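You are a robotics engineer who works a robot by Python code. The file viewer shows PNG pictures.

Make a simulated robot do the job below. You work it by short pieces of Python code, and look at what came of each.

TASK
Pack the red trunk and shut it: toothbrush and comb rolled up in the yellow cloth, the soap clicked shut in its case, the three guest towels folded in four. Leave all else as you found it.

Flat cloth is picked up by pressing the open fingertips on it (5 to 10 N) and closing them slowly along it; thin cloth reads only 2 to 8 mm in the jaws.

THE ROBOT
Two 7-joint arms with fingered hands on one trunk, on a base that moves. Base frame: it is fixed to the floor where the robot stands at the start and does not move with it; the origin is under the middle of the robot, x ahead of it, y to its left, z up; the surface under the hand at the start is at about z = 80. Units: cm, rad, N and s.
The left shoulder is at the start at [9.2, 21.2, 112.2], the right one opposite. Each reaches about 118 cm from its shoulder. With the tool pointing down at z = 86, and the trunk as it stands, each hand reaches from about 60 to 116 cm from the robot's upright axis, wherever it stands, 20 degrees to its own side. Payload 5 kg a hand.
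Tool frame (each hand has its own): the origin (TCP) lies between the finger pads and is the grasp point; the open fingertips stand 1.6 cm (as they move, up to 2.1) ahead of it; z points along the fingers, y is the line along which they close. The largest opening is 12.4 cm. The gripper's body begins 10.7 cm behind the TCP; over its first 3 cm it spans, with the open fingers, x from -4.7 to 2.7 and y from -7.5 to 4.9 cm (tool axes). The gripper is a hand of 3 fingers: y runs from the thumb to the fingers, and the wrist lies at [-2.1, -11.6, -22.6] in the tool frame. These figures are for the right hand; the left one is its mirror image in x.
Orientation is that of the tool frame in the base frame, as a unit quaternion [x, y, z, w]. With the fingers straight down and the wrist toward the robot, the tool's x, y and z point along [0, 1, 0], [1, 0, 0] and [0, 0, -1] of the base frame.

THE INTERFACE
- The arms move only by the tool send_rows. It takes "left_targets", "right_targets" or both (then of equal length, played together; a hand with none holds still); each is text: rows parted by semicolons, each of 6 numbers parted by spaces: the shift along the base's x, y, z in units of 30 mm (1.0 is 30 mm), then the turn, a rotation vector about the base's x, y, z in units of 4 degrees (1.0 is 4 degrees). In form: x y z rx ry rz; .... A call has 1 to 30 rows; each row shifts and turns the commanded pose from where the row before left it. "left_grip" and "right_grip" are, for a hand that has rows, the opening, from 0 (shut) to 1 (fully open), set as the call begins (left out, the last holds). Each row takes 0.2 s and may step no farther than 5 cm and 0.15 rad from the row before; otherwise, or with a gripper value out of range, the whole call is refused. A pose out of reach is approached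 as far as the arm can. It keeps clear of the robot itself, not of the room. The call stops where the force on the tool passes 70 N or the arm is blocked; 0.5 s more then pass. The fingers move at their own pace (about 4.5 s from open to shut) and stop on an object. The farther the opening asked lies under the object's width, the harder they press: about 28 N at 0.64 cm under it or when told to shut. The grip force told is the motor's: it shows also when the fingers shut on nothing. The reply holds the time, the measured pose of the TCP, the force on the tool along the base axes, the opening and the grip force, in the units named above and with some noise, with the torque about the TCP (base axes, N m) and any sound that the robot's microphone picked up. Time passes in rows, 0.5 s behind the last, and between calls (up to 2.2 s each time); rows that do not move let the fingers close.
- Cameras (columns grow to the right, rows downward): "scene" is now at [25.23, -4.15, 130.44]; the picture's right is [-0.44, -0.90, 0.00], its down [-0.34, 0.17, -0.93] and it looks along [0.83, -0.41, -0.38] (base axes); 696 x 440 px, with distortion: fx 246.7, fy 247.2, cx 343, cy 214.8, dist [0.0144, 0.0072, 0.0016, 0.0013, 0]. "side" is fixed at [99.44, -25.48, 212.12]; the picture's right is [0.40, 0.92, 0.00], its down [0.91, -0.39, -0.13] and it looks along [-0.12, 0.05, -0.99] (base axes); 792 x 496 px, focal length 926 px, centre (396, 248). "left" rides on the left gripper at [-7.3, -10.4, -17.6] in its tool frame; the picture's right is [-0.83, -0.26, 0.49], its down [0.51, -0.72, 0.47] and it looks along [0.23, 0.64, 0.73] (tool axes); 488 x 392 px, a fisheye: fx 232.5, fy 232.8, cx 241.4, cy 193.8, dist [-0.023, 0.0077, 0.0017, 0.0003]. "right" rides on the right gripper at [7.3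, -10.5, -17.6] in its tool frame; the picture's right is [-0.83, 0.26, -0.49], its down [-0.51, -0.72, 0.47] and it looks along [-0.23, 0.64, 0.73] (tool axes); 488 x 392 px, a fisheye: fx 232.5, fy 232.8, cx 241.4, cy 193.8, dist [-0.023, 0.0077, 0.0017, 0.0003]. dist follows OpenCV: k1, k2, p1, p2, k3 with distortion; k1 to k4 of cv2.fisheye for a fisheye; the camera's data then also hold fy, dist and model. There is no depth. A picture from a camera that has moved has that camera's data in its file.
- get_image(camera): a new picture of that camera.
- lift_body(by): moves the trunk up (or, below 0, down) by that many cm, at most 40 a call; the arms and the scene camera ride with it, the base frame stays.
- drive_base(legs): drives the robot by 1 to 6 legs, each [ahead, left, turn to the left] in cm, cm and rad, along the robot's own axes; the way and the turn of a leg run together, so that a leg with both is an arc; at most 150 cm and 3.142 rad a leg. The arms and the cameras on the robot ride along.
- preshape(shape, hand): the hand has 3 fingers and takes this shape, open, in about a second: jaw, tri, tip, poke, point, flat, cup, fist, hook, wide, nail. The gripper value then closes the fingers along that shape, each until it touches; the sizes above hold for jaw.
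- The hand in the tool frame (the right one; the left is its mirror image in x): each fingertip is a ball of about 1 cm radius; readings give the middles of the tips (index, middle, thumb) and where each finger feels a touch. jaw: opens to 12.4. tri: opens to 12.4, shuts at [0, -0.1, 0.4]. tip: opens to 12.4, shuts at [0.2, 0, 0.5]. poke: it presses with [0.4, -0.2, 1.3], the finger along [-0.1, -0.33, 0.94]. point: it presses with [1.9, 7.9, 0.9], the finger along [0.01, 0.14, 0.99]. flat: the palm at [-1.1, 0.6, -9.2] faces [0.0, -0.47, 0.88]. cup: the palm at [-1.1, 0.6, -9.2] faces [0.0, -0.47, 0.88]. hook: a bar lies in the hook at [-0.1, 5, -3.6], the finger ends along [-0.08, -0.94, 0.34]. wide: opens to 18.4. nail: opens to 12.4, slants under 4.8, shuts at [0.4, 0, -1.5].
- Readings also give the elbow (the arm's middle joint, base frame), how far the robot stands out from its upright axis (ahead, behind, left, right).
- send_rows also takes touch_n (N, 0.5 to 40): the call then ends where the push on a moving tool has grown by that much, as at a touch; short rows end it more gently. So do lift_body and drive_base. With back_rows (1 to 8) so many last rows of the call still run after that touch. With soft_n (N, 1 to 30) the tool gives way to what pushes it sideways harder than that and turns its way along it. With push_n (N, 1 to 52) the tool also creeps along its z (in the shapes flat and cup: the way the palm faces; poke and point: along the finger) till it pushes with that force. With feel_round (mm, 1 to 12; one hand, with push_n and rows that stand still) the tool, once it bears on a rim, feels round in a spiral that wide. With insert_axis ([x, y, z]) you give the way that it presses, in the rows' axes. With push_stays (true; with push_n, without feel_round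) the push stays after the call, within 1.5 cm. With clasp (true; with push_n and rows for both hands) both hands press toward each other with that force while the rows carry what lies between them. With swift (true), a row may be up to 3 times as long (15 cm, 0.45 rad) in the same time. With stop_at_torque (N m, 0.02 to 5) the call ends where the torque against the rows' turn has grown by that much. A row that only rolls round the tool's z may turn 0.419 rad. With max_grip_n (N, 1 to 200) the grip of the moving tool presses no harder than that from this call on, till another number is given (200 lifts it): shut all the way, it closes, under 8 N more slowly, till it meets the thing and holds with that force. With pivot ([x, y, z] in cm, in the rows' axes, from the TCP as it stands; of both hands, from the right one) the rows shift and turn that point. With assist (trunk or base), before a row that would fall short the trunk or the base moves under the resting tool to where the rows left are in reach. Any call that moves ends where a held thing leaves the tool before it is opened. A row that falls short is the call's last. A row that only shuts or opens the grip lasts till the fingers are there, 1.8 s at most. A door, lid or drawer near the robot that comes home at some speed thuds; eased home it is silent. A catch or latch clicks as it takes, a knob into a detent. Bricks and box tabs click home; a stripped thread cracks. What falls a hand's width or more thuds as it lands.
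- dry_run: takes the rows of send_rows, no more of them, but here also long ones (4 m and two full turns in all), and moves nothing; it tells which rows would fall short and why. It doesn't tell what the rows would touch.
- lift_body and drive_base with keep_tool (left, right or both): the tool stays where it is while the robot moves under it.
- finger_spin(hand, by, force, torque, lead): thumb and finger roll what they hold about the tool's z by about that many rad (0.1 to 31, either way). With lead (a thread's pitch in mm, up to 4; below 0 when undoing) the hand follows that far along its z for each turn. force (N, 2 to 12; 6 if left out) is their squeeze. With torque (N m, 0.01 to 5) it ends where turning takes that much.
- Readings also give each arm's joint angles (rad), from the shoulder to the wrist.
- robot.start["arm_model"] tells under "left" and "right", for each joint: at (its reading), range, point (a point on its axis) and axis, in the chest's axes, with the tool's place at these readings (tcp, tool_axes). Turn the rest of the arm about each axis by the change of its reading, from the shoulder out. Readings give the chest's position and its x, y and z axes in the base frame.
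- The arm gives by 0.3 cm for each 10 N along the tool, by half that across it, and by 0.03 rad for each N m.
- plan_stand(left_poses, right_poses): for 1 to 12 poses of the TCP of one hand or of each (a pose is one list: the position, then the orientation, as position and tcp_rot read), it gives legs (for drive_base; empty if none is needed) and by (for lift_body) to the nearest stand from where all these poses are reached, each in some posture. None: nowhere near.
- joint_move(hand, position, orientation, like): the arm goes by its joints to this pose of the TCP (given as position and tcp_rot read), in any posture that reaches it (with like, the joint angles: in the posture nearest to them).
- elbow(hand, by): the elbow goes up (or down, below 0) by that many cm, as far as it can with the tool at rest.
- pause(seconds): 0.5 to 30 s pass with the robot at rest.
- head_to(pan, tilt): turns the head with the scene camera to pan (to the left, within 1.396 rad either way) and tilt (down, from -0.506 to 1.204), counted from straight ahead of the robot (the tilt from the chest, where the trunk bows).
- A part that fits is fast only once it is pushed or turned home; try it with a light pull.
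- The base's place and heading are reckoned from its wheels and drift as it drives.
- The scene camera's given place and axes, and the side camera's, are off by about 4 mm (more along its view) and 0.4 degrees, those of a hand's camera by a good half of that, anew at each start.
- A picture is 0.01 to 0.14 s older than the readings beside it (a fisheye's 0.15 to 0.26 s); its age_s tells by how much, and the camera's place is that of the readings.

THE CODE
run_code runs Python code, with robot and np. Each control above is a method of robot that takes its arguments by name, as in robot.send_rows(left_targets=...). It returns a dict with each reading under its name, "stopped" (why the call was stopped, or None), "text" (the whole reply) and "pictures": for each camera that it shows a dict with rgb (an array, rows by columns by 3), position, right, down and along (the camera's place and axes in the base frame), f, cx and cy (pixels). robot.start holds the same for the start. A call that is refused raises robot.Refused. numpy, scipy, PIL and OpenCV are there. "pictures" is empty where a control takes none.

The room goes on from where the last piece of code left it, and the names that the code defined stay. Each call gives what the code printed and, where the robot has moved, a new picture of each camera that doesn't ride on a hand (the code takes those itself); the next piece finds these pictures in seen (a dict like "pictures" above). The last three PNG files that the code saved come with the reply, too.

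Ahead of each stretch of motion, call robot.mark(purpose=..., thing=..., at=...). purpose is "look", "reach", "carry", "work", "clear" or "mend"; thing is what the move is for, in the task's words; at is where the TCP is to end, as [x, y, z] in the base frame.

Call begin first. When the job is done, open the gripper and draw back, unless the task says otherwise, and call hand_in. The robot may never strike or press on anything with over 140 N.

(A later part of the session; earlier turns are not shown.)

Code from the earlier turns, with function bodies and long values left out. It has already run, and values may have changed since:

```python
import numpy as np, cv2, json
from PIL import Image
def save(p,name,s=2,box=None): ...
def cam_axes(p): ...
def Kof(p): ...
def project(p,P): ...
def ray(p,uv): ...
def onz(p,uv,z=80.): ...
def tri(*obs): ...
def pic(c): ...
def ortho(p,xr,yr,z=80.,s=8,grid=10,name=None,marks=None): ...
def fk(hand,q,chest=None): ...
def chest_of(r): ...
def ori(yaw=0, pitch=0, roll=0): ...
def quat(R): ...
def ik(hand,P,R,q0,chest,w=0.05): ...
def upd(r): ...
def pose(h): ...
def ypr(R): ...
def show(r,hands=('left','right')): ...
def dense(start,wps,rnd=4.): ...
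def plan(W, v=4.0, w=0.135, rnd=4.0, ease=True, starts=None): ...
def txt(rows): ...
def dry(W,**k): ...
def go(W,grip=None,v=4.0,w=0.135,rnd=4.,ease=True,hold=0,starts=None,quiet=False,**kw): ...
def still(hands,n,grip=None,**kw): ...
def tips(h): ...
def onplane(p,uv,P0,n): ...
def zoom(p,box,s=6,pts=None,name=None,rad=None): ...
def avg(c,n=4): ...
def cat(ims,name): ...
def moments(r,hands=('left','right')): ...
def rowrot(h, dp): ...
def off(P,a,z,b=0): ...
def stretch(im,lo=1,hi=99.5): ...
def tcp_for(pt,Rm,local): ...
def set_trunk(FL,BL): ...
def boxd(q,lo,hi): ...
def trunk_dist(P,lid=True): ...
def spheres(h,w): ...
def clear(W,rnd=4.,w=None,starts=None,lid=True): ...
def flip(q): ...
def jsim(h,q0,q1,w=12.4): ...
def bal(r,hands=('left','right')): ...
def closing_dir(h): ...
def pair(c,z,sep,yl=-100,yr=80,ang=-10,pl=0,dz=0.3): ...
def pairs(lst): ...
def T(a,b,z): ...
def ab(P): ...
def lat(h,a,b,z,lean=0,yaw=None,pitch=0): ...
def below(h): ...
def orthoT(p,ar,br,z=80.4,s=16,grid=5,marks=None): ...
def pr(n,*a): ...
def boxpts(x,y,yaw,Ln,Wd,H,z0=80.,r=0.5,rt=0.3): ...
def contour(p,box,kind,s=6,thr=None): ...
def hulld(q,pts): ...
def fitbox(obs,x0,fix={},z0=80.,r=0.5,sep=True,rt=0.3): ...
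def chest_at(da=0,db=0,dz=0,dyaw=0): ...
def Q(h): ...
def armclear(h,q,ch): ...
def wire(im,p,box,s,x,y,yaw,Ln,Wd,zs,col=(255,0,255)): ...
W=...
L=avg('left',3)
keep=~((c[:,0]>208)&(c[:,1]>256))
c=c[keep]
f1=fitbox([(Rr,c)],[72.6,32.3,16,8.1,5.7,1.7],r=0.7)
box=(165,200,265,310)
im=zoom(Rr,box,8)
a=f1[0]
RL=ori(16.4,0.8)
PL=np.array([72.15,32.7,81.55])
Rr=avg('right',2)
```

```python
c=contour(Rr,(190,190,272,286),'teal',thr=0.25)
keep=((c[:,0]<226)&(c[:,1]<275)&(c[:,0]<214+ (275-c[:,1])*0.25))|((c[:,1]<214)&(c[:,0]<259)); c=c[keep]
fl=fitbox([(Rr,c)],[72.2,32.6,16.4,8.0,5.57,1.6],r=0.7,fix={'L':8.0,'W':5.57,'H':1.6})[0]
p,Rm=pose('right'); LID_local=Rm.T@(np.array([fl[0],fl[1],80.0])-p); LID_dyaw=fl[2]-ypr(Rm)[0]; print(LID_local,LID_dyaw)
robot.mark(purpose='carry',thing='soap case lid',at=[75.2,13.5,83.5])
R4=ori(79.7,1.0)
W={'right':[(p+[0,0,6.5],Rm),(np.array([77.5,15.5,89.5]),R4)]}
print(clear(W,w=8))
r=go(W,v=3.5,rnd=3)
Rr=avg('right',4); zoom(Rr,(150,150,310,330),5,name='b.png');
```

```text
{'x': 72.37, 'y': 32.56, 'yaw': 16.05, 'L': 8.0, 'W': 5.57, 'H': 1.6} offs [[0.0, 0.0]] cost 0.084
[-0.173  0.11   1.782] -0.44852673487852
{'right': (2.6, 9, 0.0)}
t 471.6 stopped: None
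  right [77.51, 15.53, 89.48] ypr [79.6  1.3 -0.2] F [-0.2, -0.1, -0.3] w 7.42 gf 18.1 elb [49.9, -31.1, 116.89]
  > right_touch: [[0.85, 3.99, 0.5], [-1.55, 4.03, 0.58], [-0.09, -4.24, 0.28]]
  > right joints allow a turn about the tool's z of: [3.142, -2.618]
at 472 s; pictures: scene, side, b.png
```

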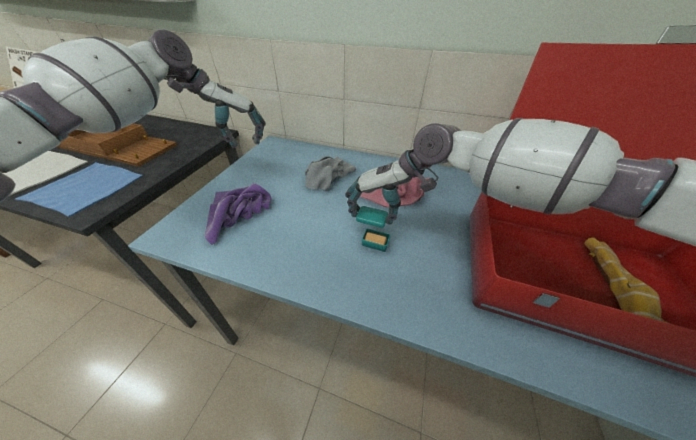

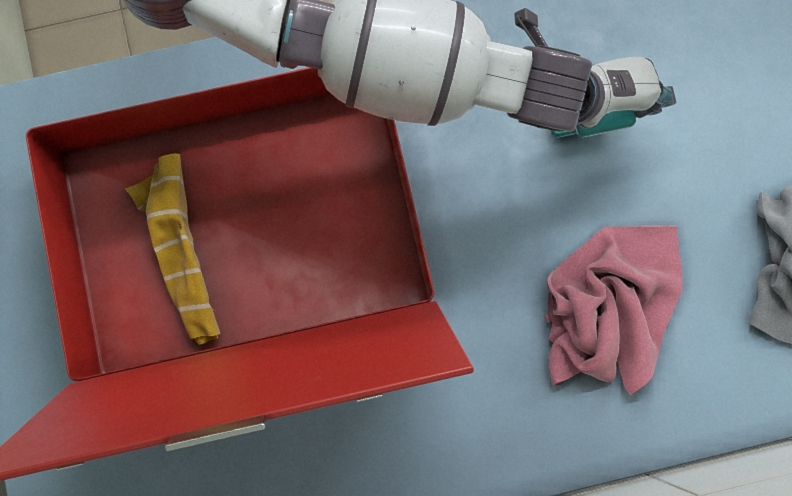

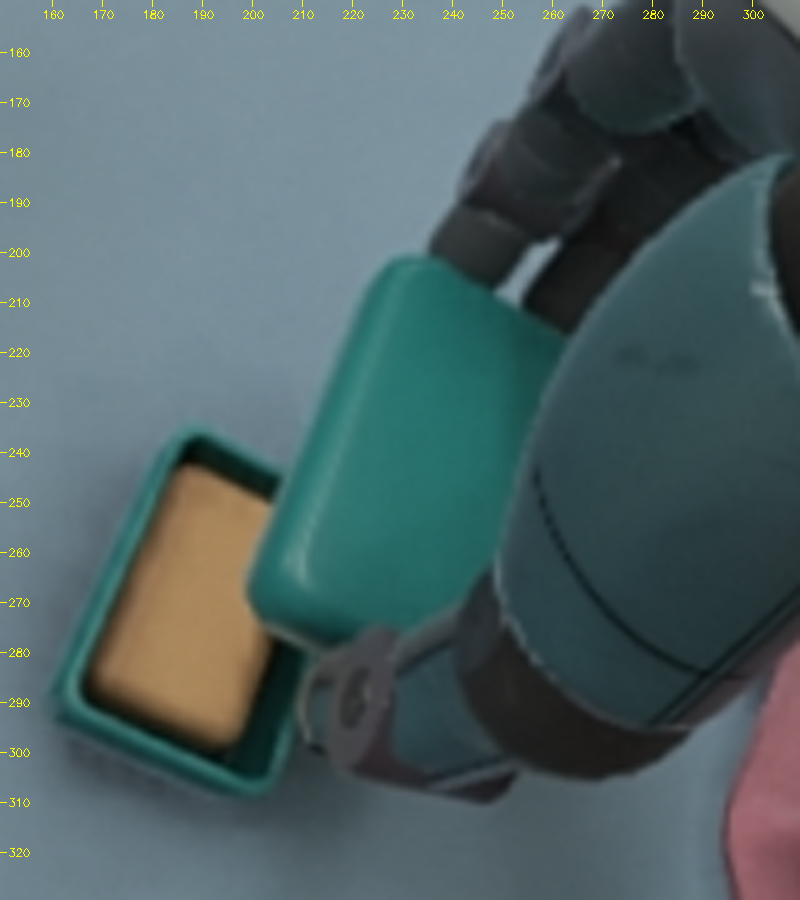

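```python
x0,y0,x1,y1=152,192,272,316; s=6
im=cv2.resize(np.ascontiguousarray(Rr['rgb'][y0:y1,x0:x1]).astype(np.float32),None,fx=s,fy=s,interpolation=cv2.INTER_CUBIC); im=cv2.GaussianBlur(im,(0,0),2)
f=(im[...,1]-im[...,0])/(im[...,1]+im[...,0]+8); m=(f>0.25).astype(np.uint8)
cs,_=cv2.findContours(m,cv2.RETR_EXTERNAL,cv2.CHAIN_APPROX_NONE); c=np.concatenate([k[:,0,:] for k in cs if len(k)>100]).astype(float); c=((c+.5)/s-.5+[x0,y0])[::3]
P0=boxpts(75.2,13.6,79.7,7.4,5.1,2.8,80.25); d=hulld(project(Rr,P0),c)
cb=c[(np.abs(d)<3.2)&(((c[:,0]<204)&(c[:,1]<246))|((c[:,0]<185))|(c[:,1]>289))&(c[:,0]<210)]
fb=fitbox([(Rr,cb)],[75.2,13.6,79.7,7.4,5.1,2.8],z0=80.25,fix={'H':2.8},rt=0.12)[0]
fb2=fitbox([(Rr,cb)],[75.2,13.6,79.7,7.4,5.1,2.8],z0=80.25,rt=0.12)[0]
p,Rm=pose('right')
cl=c[(((c[:,0]<226)&(c[:,1]<243)&(c[:,0]>206))|((c[:,1]<214)&(c[:,0]<259)))&~((c[:,0]>236)&(c[:,0]<250))]
cl=np.r_[cl,[[199.3,266],[199.3,270],[203,274.3],[208,276.7],[201.3,259],[205,250.7]]]
fl=fitbox([(Rr,cl)],[p[0],p[1],79.5,8.0,5.57,1.6],r=0.7,z0=p[2]-1.53,fix={'L':8.0,'W':5.55,'H':1.6})[0]
print('lid rel',Rm.T@(np.array([fl[0],fl[1],p[2]-1.53])-p))
box=(150,190,280,320); im=zoom(Rr,box,7); a=fb; wire(im,Rr,box,7,*a[:5],(80.25,80.25+a[5])); a=fl; wire(im,Rr,box,7,*a[:5],(p[2]-1.53,p[2]+.07),(0,255,255))
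for q in np.r_[cb,cl]: cv2.circle(im,(int((q[0]-box[0]+.5)*7),int((q[1]-box[1]+.5)*7)),1,(255,255,0),-1)
Image.fromarray(im).save('a.png')
```

```text
{'x': 75.48, 'y': 13.66, 'yaw': 79.21, 'L': 7.09, 'W': 4.89, 'H': 2.8} offs [[0.0, 0.0]] cost 0.152
{'x': 75.81, 'y': 13.94, 'yaw': 80.47, 'L': 7.72, 'W': 4.99, 'H': 1.56} offs [[0.0, 0.0]] cost 0.059
{'x': 77.66, 'y': 15.44, 'yaw': 78.87, 'L': 8.0, 'W': 5.55, 'H': 1.6} offs [[0.0, 0.0]] cost 0.077
lid rel [-0.161 -0.094  1.529]
at 472 s; pictures: a.png
```

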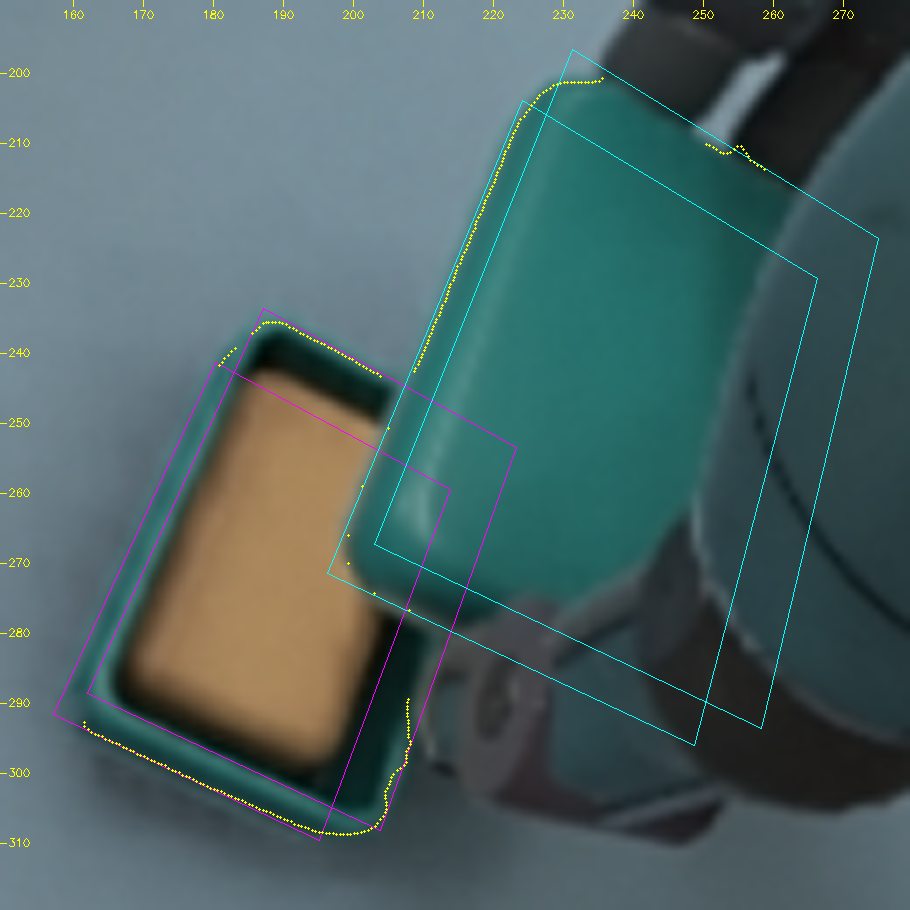

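```python
for z in (82.9,83.05):
    A,B,Cc=[onz(Rr,q,z) for q in ((187.3,236.6),(164.6,290.5),(203.2,307.3))]
    print(z,(A+Cc)/2,np.linalg.norm(A-B),np.linalg.norm(Cc-B),np.degrees(np.arctan2(*(A-B)[1::-1])),np.degrees(np.arctan2(*(Cc-B)[1::-1])))
Image.fromarray(np.clip((orthoT(Rr,(67,77),(20.5,32.5),83.0,70,1).astype(float)/255)**0.7*280,0,255).astype(np.uint8)).save('a.png'); print(ab([75.48,13.66]))
```

```text
Traceback (most recent call last):
  File "code129", line 3, in <module>
    print(z,(A+Cc)/2,np.linalg.norm(A-B),np.linalg.norm(Cc-B),np.degrees(np.arctan2(*(A-B)[1::-1])),np.degrees(np.arctan2(*(Cc-B)[1::-1])))
                                                                         ~~~~~~~~~~^^^^^^^^^^^^^^^
TypeError: arctan2() takes from 2 to 3 positional arguments but 1 were given
at 472 s; pictures: none, as the robot has not moved
```

```python
for z in (82.9,83.05):
    A,B,Cc=[np.ravel(onz(Rr,q,z)) for q in ((187.3,236.6),(164.6,290.5),(203.2,307.3))]
    print(z,(A+Cc)/2,np.linalg.norm(A-B),np.linalg.norm(Cc-B),np.degrees(np.arctan2(*(A-B)[1::-1])),np.degrees(np.arctan2(*(Cc-B)[1::-1])))
Image.fromarray(np.clip((orthoT(Rr,(67,77),(20.5,32.5),83.0,70,1).astype(float)/255)**0.7*280,0,255).astype(np.uint8)).save('a.png'); print(ab([75.48,13.66]))
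```

```text
82.9 [75.536 13.558 82.9  ] 6.864327649570287 4.495302560399198 80.53877280405167 -9.23555375210392
83.05 [75.491 13.512 83.05 ] 6.821155777560415 4.467030217252043 80.53877280405158 -9.235553752103892
[72.  26.6]
at 472 s; pictures: a.png
```

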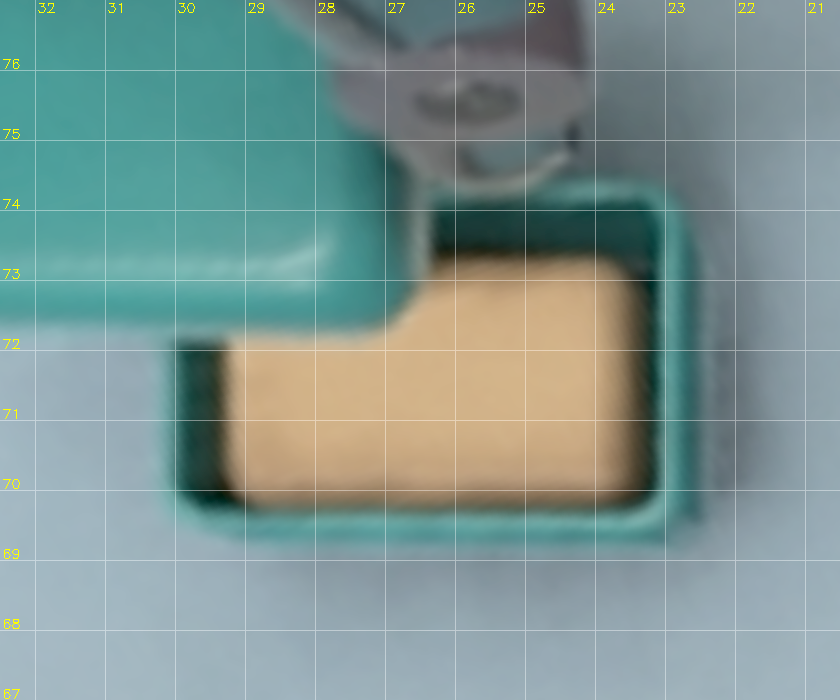

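```python
R4=ori(80.5,1.0); PC=T(71.8,26.62,0)
r=go({'right':[(PC+[0,0,86.3],R4),(PC+[0,0,85.1],R4)]},v=1.5,rnd=1,quiet=True)
r=go({'right':[(PC+[0,0,83.0],R4)]},v=0.2,touch_n=3,ease=False)
Rr=avg('right',2); C=avg('scene',3); cat([zoom(Rr,(170,180,290,310),6),zoom(C,(345,205,410,265),12)],'b.png')
```

```text
t 475.8 stopped: stopped in row 10 (right hand): the force on the tool changed by as much as was asked; the commanded pose now lies on the row's line, as far along as the tool got
  right [75.34, 13.73, 83.55] ypr [80.6  1.1  0.2] F [-0.1, 0.2, 0.3] w 7.45 gf 17.7 elb [48.61, -32.7, 113.9]
  > right_touch: [[0.81, 4.04, 0.52], [-1.55, 3.9, 0.37], [-0.04, -4.18, 0.36]]
  > right joints allow a turn about the tool's z of: [3.142, -2.618]
  > stopped in row 10 (right hand): the force on the tool changed by as much as was asked; the commanded pose now lies on the row's line, as far along as the tool got
at 476 s; pictures: scene, side, b.png
```

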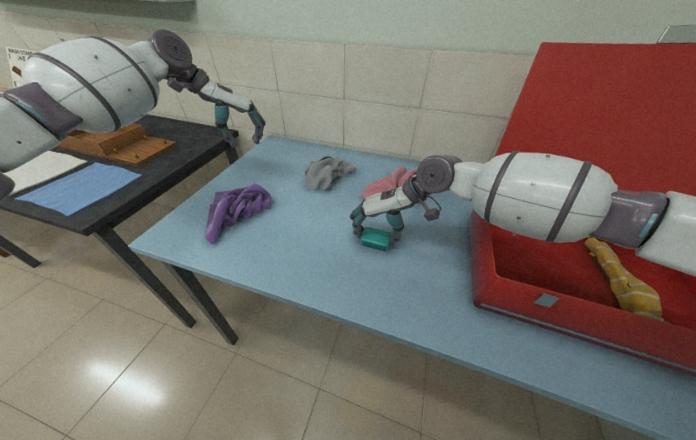

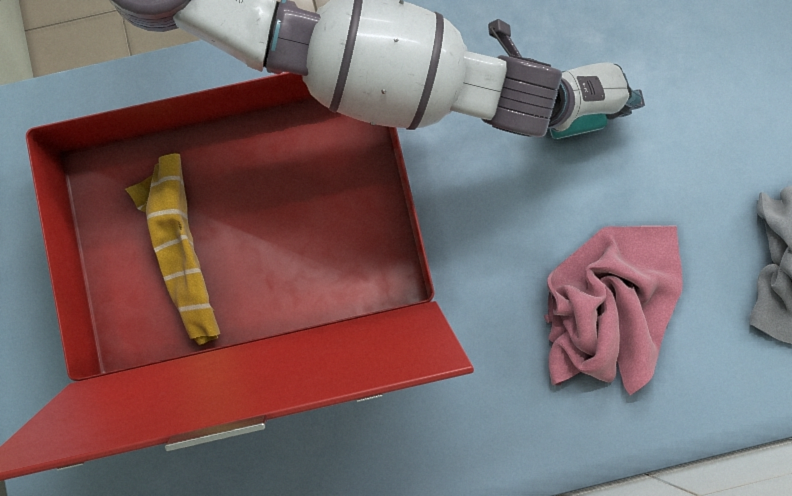

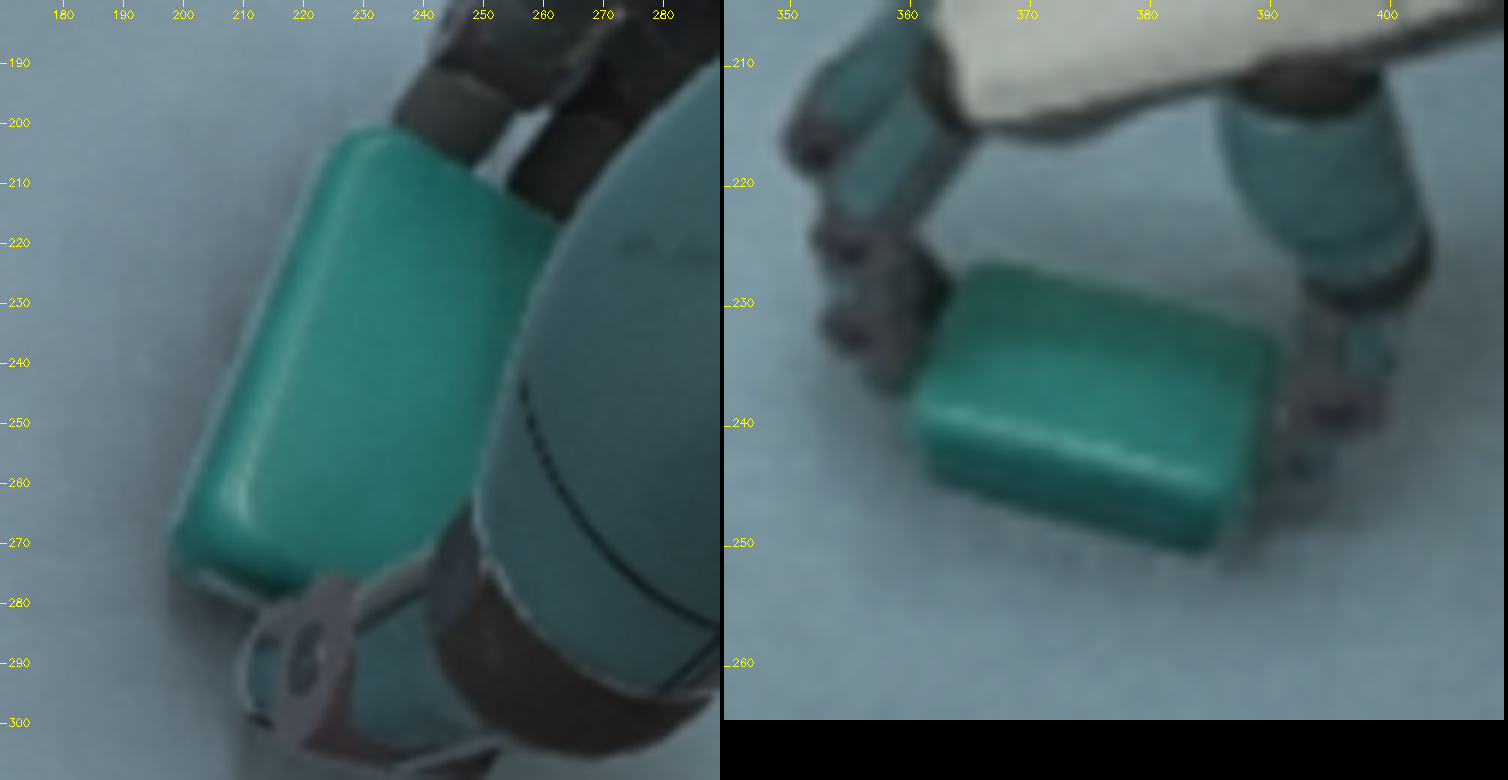

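```python
robot.mark(purpose='work',thing='soap case lid',at=list(PC+[0,0,83.2]))
r=still(('right',),8,grip={'right':6.6},max_grip_n=26,push_n=20)
Rr=avg('right',2); C=avg('scene',3); cat([zoom(Rr,(170,180,290,310),6),zoom(C,(345,205,410,265),12)],'b.png')
```

```text
t 478.1 stopped: None
  right [75.37, 13.8, 83.28] ypr [80.5  1.4  0. ] F [-0.9, -0.9, 19.8] w 7.22 gf 26.3 elb [48.5, -32.59, 113.48]
  > left_mean force: [-0.48, -0.23, 0.31]
  > right_mean force: [-0.68, -1.4, 19.03]
  > right_touch: [[0.83, 3.9, 0.39], [-1.57, 3.84, 0.32], [0.04, -4.17, 0.25]]
  > right joints allow a turn about the tool's z of: [3.142, -2.618]
  > heard: snap
at 478 s; pictures: scene, side, b.png
```

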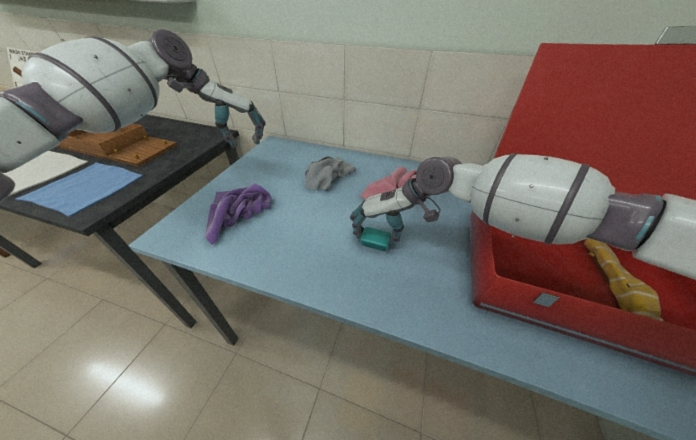

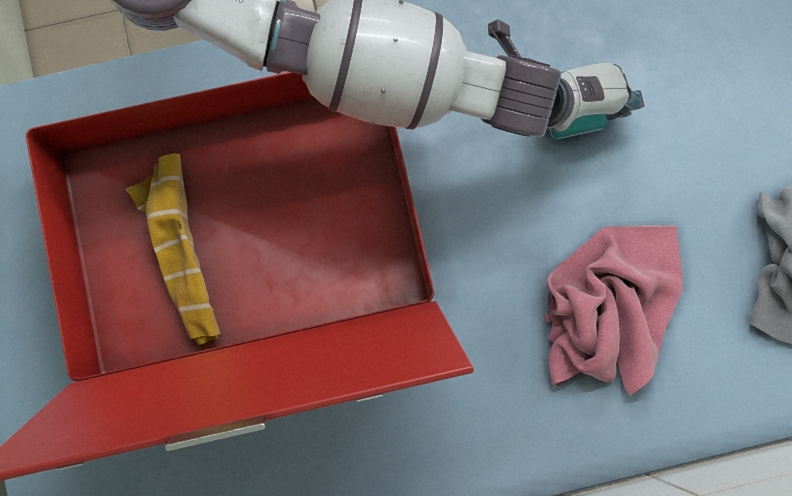

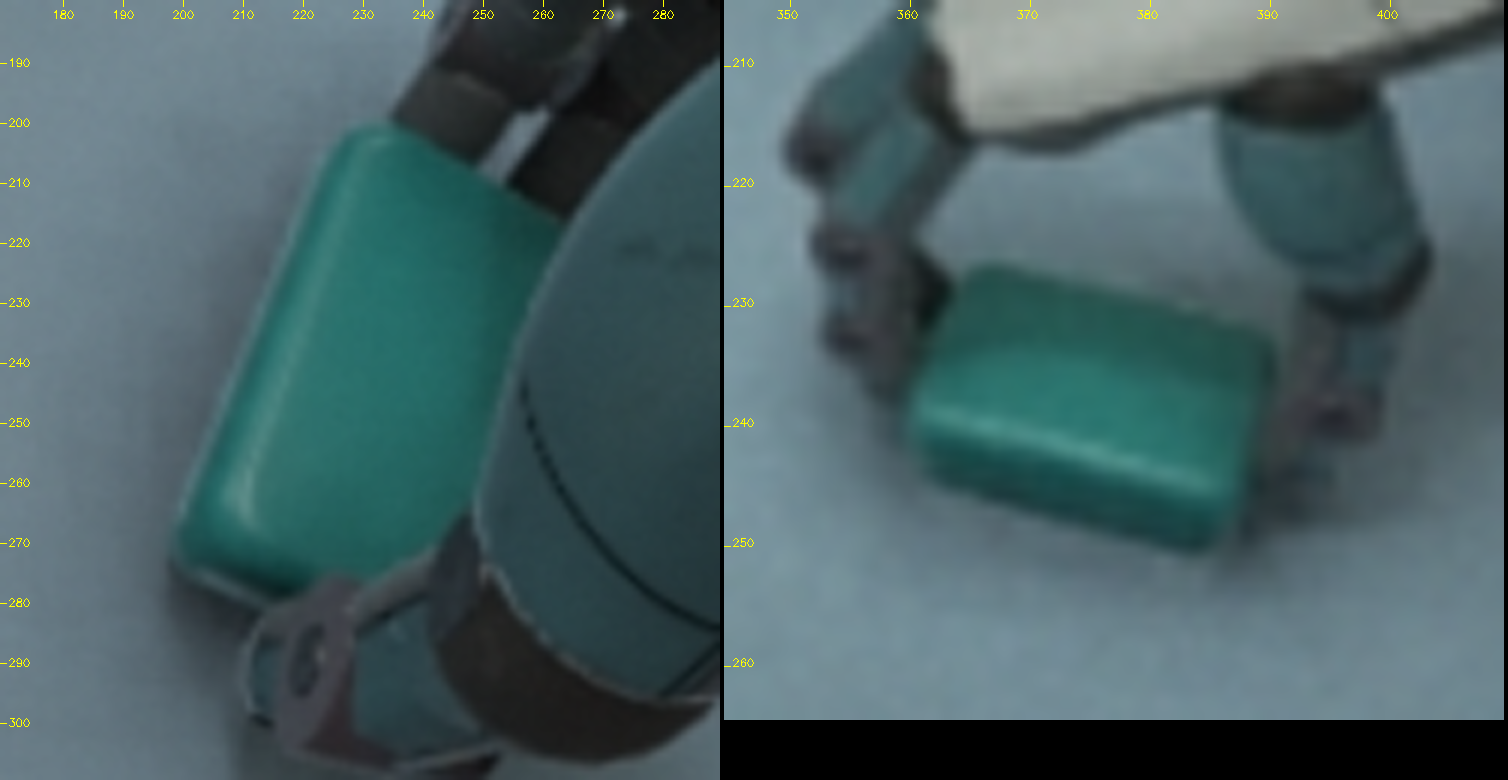

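```python
robot.mark(purpose='carry',thing='soap case',at=list(T(82,-42.5,84)))
r=go({'right':[(PC+[0,0,87.0],R4)]},v=1.0,max_grip_n=18,hold=2)
Rr=avg('right',2); C=avg('scene',3); S=avg('side',2); cat([zoom(Rr,(170,180,290,310),6),zoom(C,(345,195,410,260),12)],'b.png')
Image.fromarray(orthoT(S,(58,98),(-52,2),82,16)).save('a.png')
```

```text
t 479.8 stopped: None
  right [75.32, 13.66, 86.0] ypr [80.6  0.6  0. ] F [0.0, 0.0, -0.9] w 7.42 gf 17.6 elb [48.59, -32.91, 115.2]
  > left_mean force: [-0.73, -0.07, 0.2]
  > right_mean force: [-0.08, -0.13, -0.89]
  > right_touch: [[0.86, 3.9, 0.53], [-1.56, 3.96, 0.54], [0.05, -4.34, 0.44]]
  > right joints allow a turn about the tool's z of: [3.142, -2.618]
at 480 s; pictures: scene, side, b.png, a.png
```

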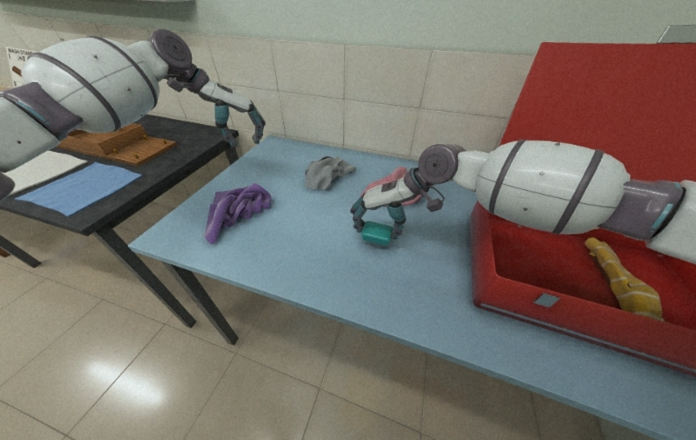

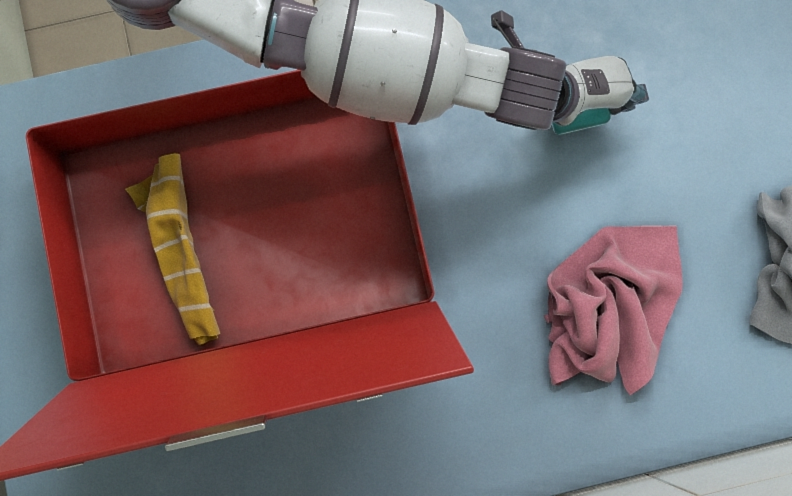

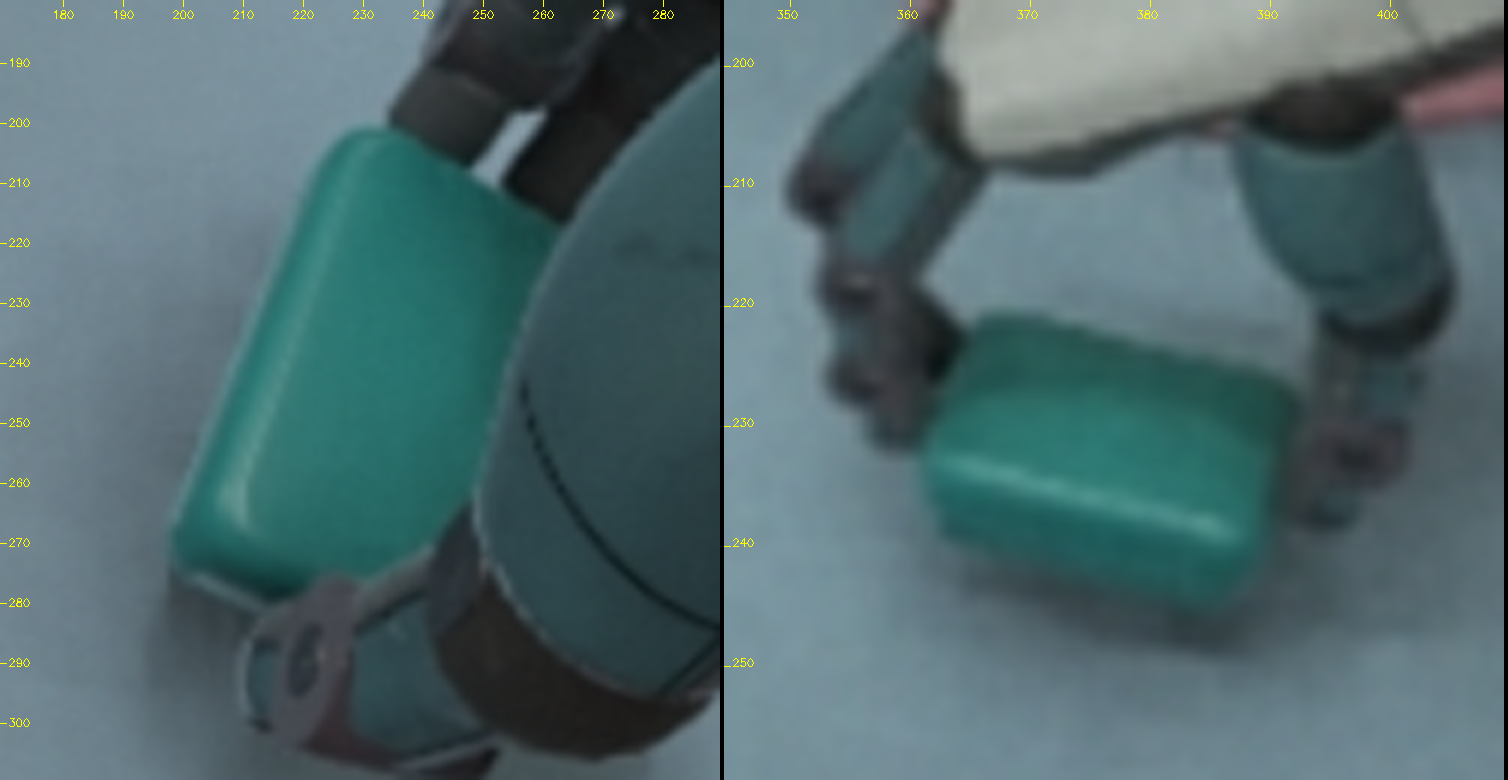

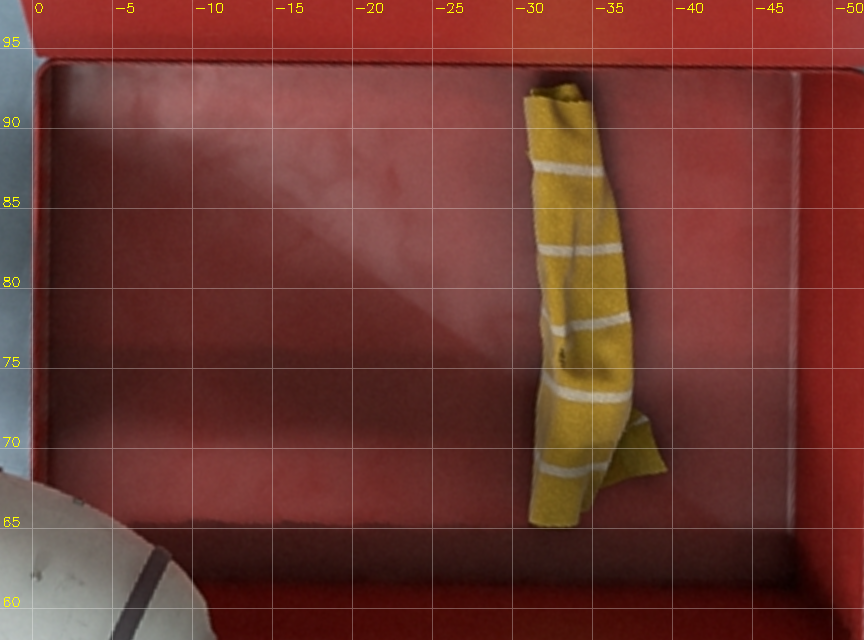

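```python
R5=ori(-10,0.7); PT=T(81,-41.7,0)
W={'right':[(T(72,24,100),ori(72,0.7)),(T(76,-8,101.5),ori(30,0.7)),(PT+[0,0,100.5],R5),(PT+[0,0,86.0],R5)]}
W2={'right':W['right']+[(PT+[0,0,83.8],R5)]}
print(clear(W2,w=9.3)); rr_=dry(W2)
ch=chest_at(); q,e=ik('right',PT+[0,0,83.8],R5,Q('right'),ch); print(e,q,armclear('right',q,ch))
```

```text
{'right': (2.0, 11, 5.0)}
26 rows: every row is in reach
right fingertips at the last pose, as now bent (base frame): [[77.2, -55.0, 83.3], [76.8, -57.4, 83.3], [67.6, -54.2, 83.3]]
0.0002944106595631254 [ 1.93   1.317 -1.676  1.498  1.33  -0.675  0.35 ] ([np.float64(34.6), np.float64(7.0)], array([ 18., -54., 118.]))
at 480 s; pictures: scene, side
```

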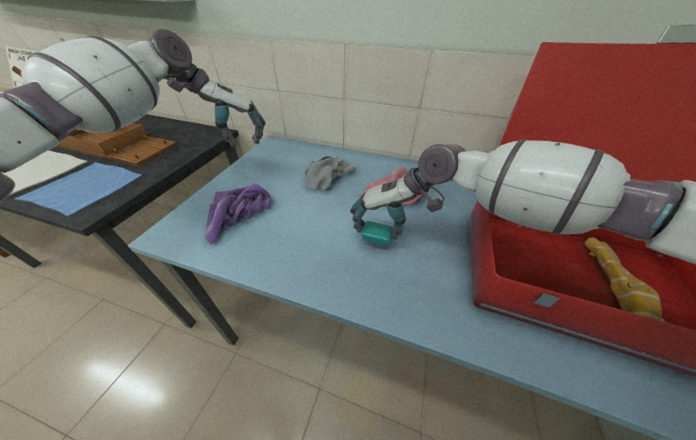

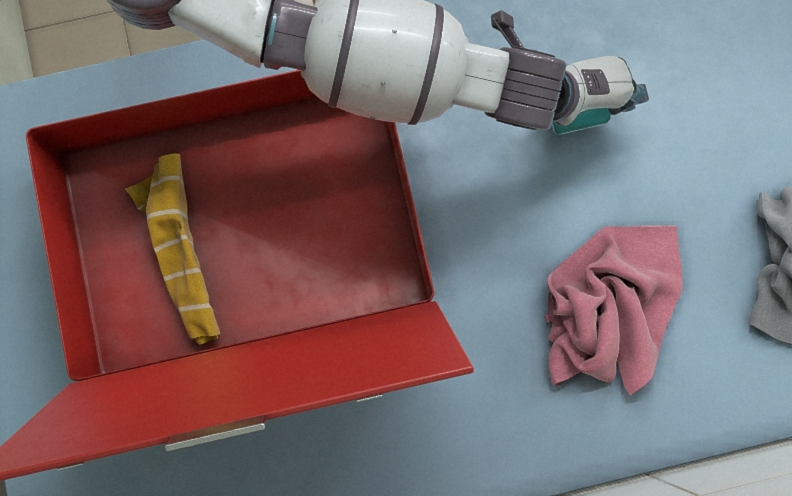

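```python
W={'right':[(T(72,24,100),ori(72,0.7)),(T(76,-8,101.5),ori(30,0.7)),(PT+[0,0,100.5],R5),(PT+[0,0,96.5],R5)]}
r=go(W,v=4)
Rr=avg('right',2); S=avg('side',2)
cat([cv2.resize(Rr['rgb'],None,fx=1.8,fy=1.8),orthoT(Rr,(58,98),(-55,-25),92.9,16)],'b.png')
```

```text
t 484.8 stopped: None
  right [72.49, -55.14, 96.48] ypr [-10.    0.8  -0.1] F [0.0, -0.1, -0.8] w 7.37 gf 17.9 elb [16.18, -53.99, 121.3]
  > right_touch: [[0.87, 3.95, 0.44], [-1.63, 3.88, 0.37], [0.06, -4.15, 0.3]]
  > right joints allow a turn about the tool's z of: [3.142, -2.793]
at 485 s; pictures: scene, side, b.png
```

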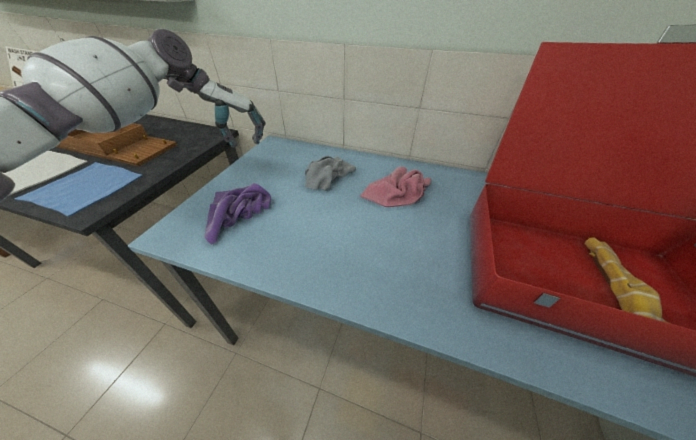

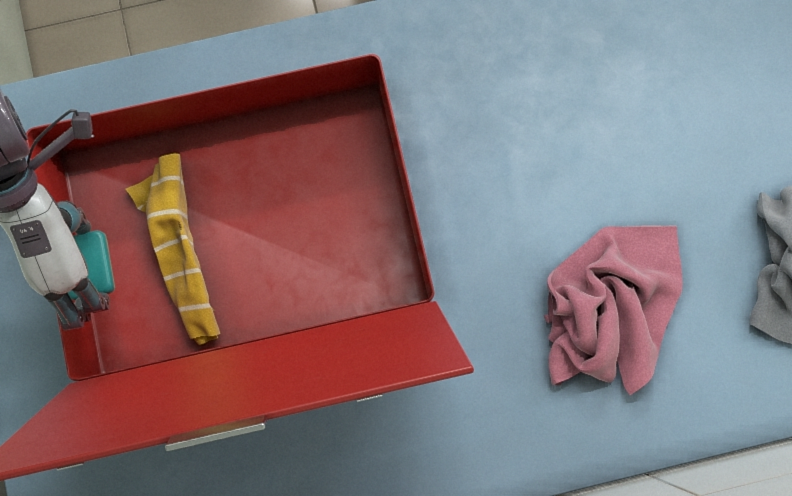

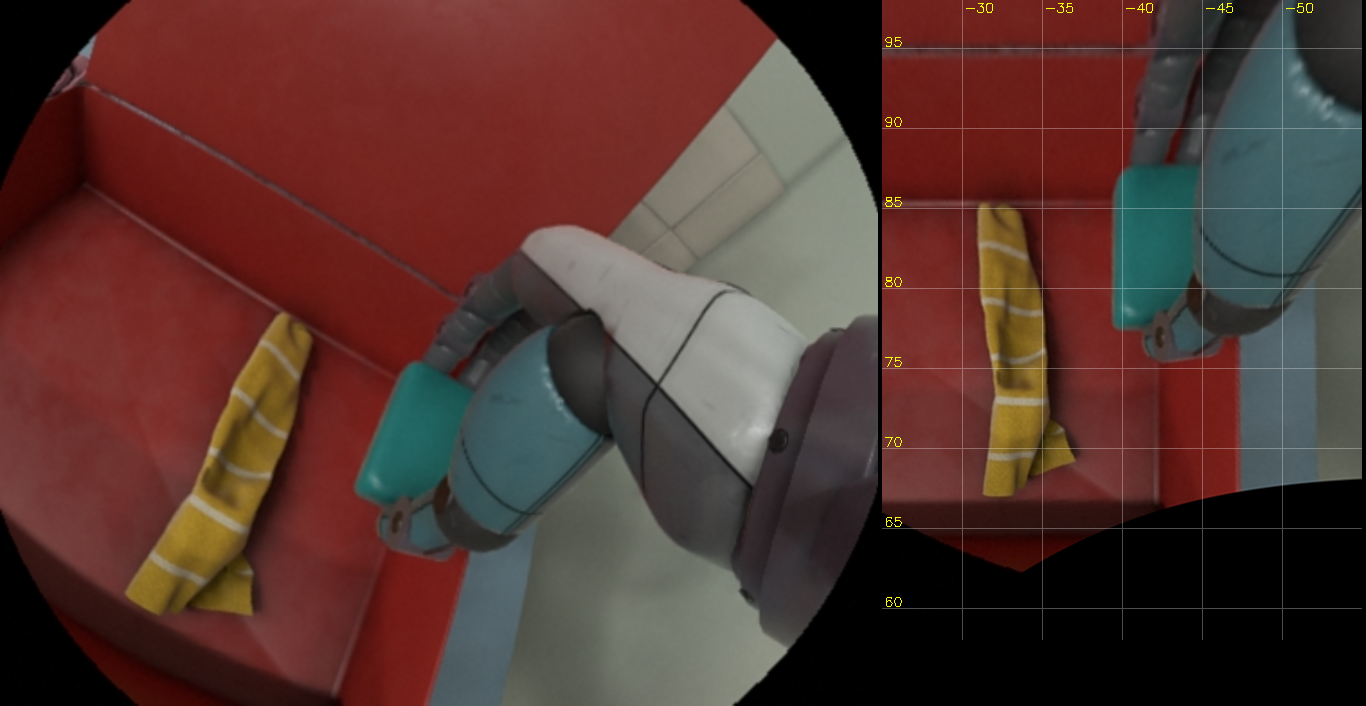

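```python
PT=T(81,-40.5,0)
r=go({'right':[(PT+[0,0,93],R5),(PT+[0,0,85.2],R5)]},v=2.5,quiet=True)
r=go({'right':[(PT+[0,0,83.0],R5)]},v=0.4,touch_n=2.5,ease=False,quiet=True)
```

```text
t 488.4 stopped: stopped in row 6 (right hand): the force on the tool changed by as much as was asked; the commanded pose now lies on the row's line, as far along as the tool got
  right [72.75, -53.94, 83.76] ypr [-10.1   0.9  -0. ] F [0.0, 0.2, 0.0] w 7.37 gf 18.1 elb [18.19, -53.6, 118.89]
  > right_touch: [[0.86, 3.9, 0.4], [-1.48, 3.89, 0.36], [-0.05, -4.24, 0.27]]
  > right joints allow a turn about the tool's z of: [2.967, -2.793]
  > stopped in row 6 (right hand): the force on the tool changed by as much as was asked; the commanded pose now lies on the row's line, as far along as the tool got
at 488 s; pictures: scene, side
```

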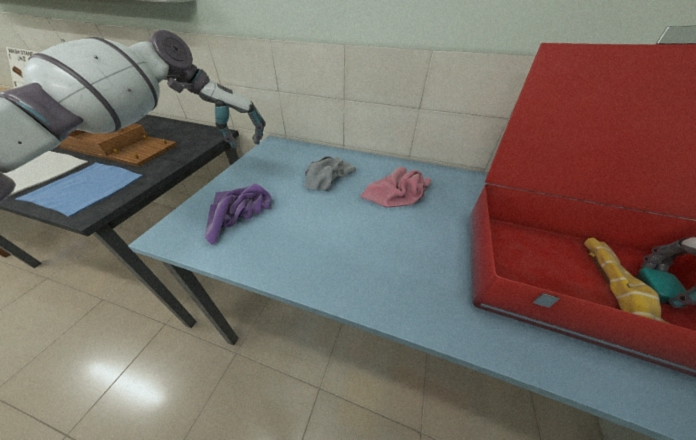

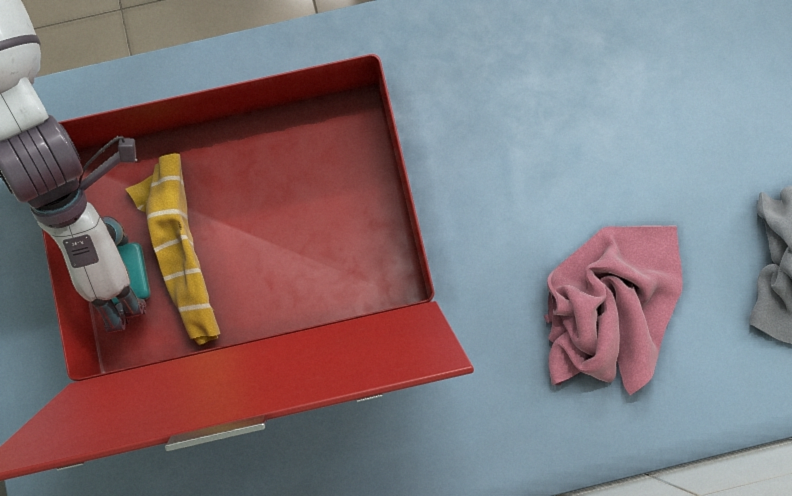

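```python
robot.mark(purpose='clear',thing='soap case',at=list(T(76,-20,103)))
r=still(('right',),3,grip={'right':9.6})
r=go({'right':[(PT+[0,0,99],R5),(T(76,-22,103),ori(-5))]},v=4,rnd=3)
S=avg('side',6); C=avg('scene',6); L=avg('left',5)
cat([orthoT(S,(85,122),(6,44),81.5,22),zoom(C,(350,155,440,220),9)],'a.png')
cat([zoom(L,(205,125,315,215),7),zoom(L,(280,225,470,380),4.5)],'b.png')
cat([zoom(C,(195,145,365,255),7),zoom(S,(735,170,792,360),4)],'c.png')
```

```text
t 490.1 stopped: None
  right [72.75, -53.94, 83.74] ypr [-10.1   0.8  -0.1] F [-0.2, -0.1, -0.2] w 9.45 gf 0.1 elb [18.19, -53.6, 118.89]
  > left_mean force: [-0.63, -0.04, 0.07]
  > right_mean force: [-0.07, 0.02, 0.09]
  > right joints allow a turn about the tool's z of: [2.967, -2.793]
t 492.7 stopped: None
  right [71.0, -34.74, 103.04] ypr [-4.8  0.1  0.4] F [-0.1, -0.1, -0.4] w 9.48 gf 0.0 elb [18.6, -53.48, 123.31]
  > right joints allow a turn about the tool's z of: [2.443, -3.316]
at 493 s; pictures: scene, side, a.png, b.png, c.png
```

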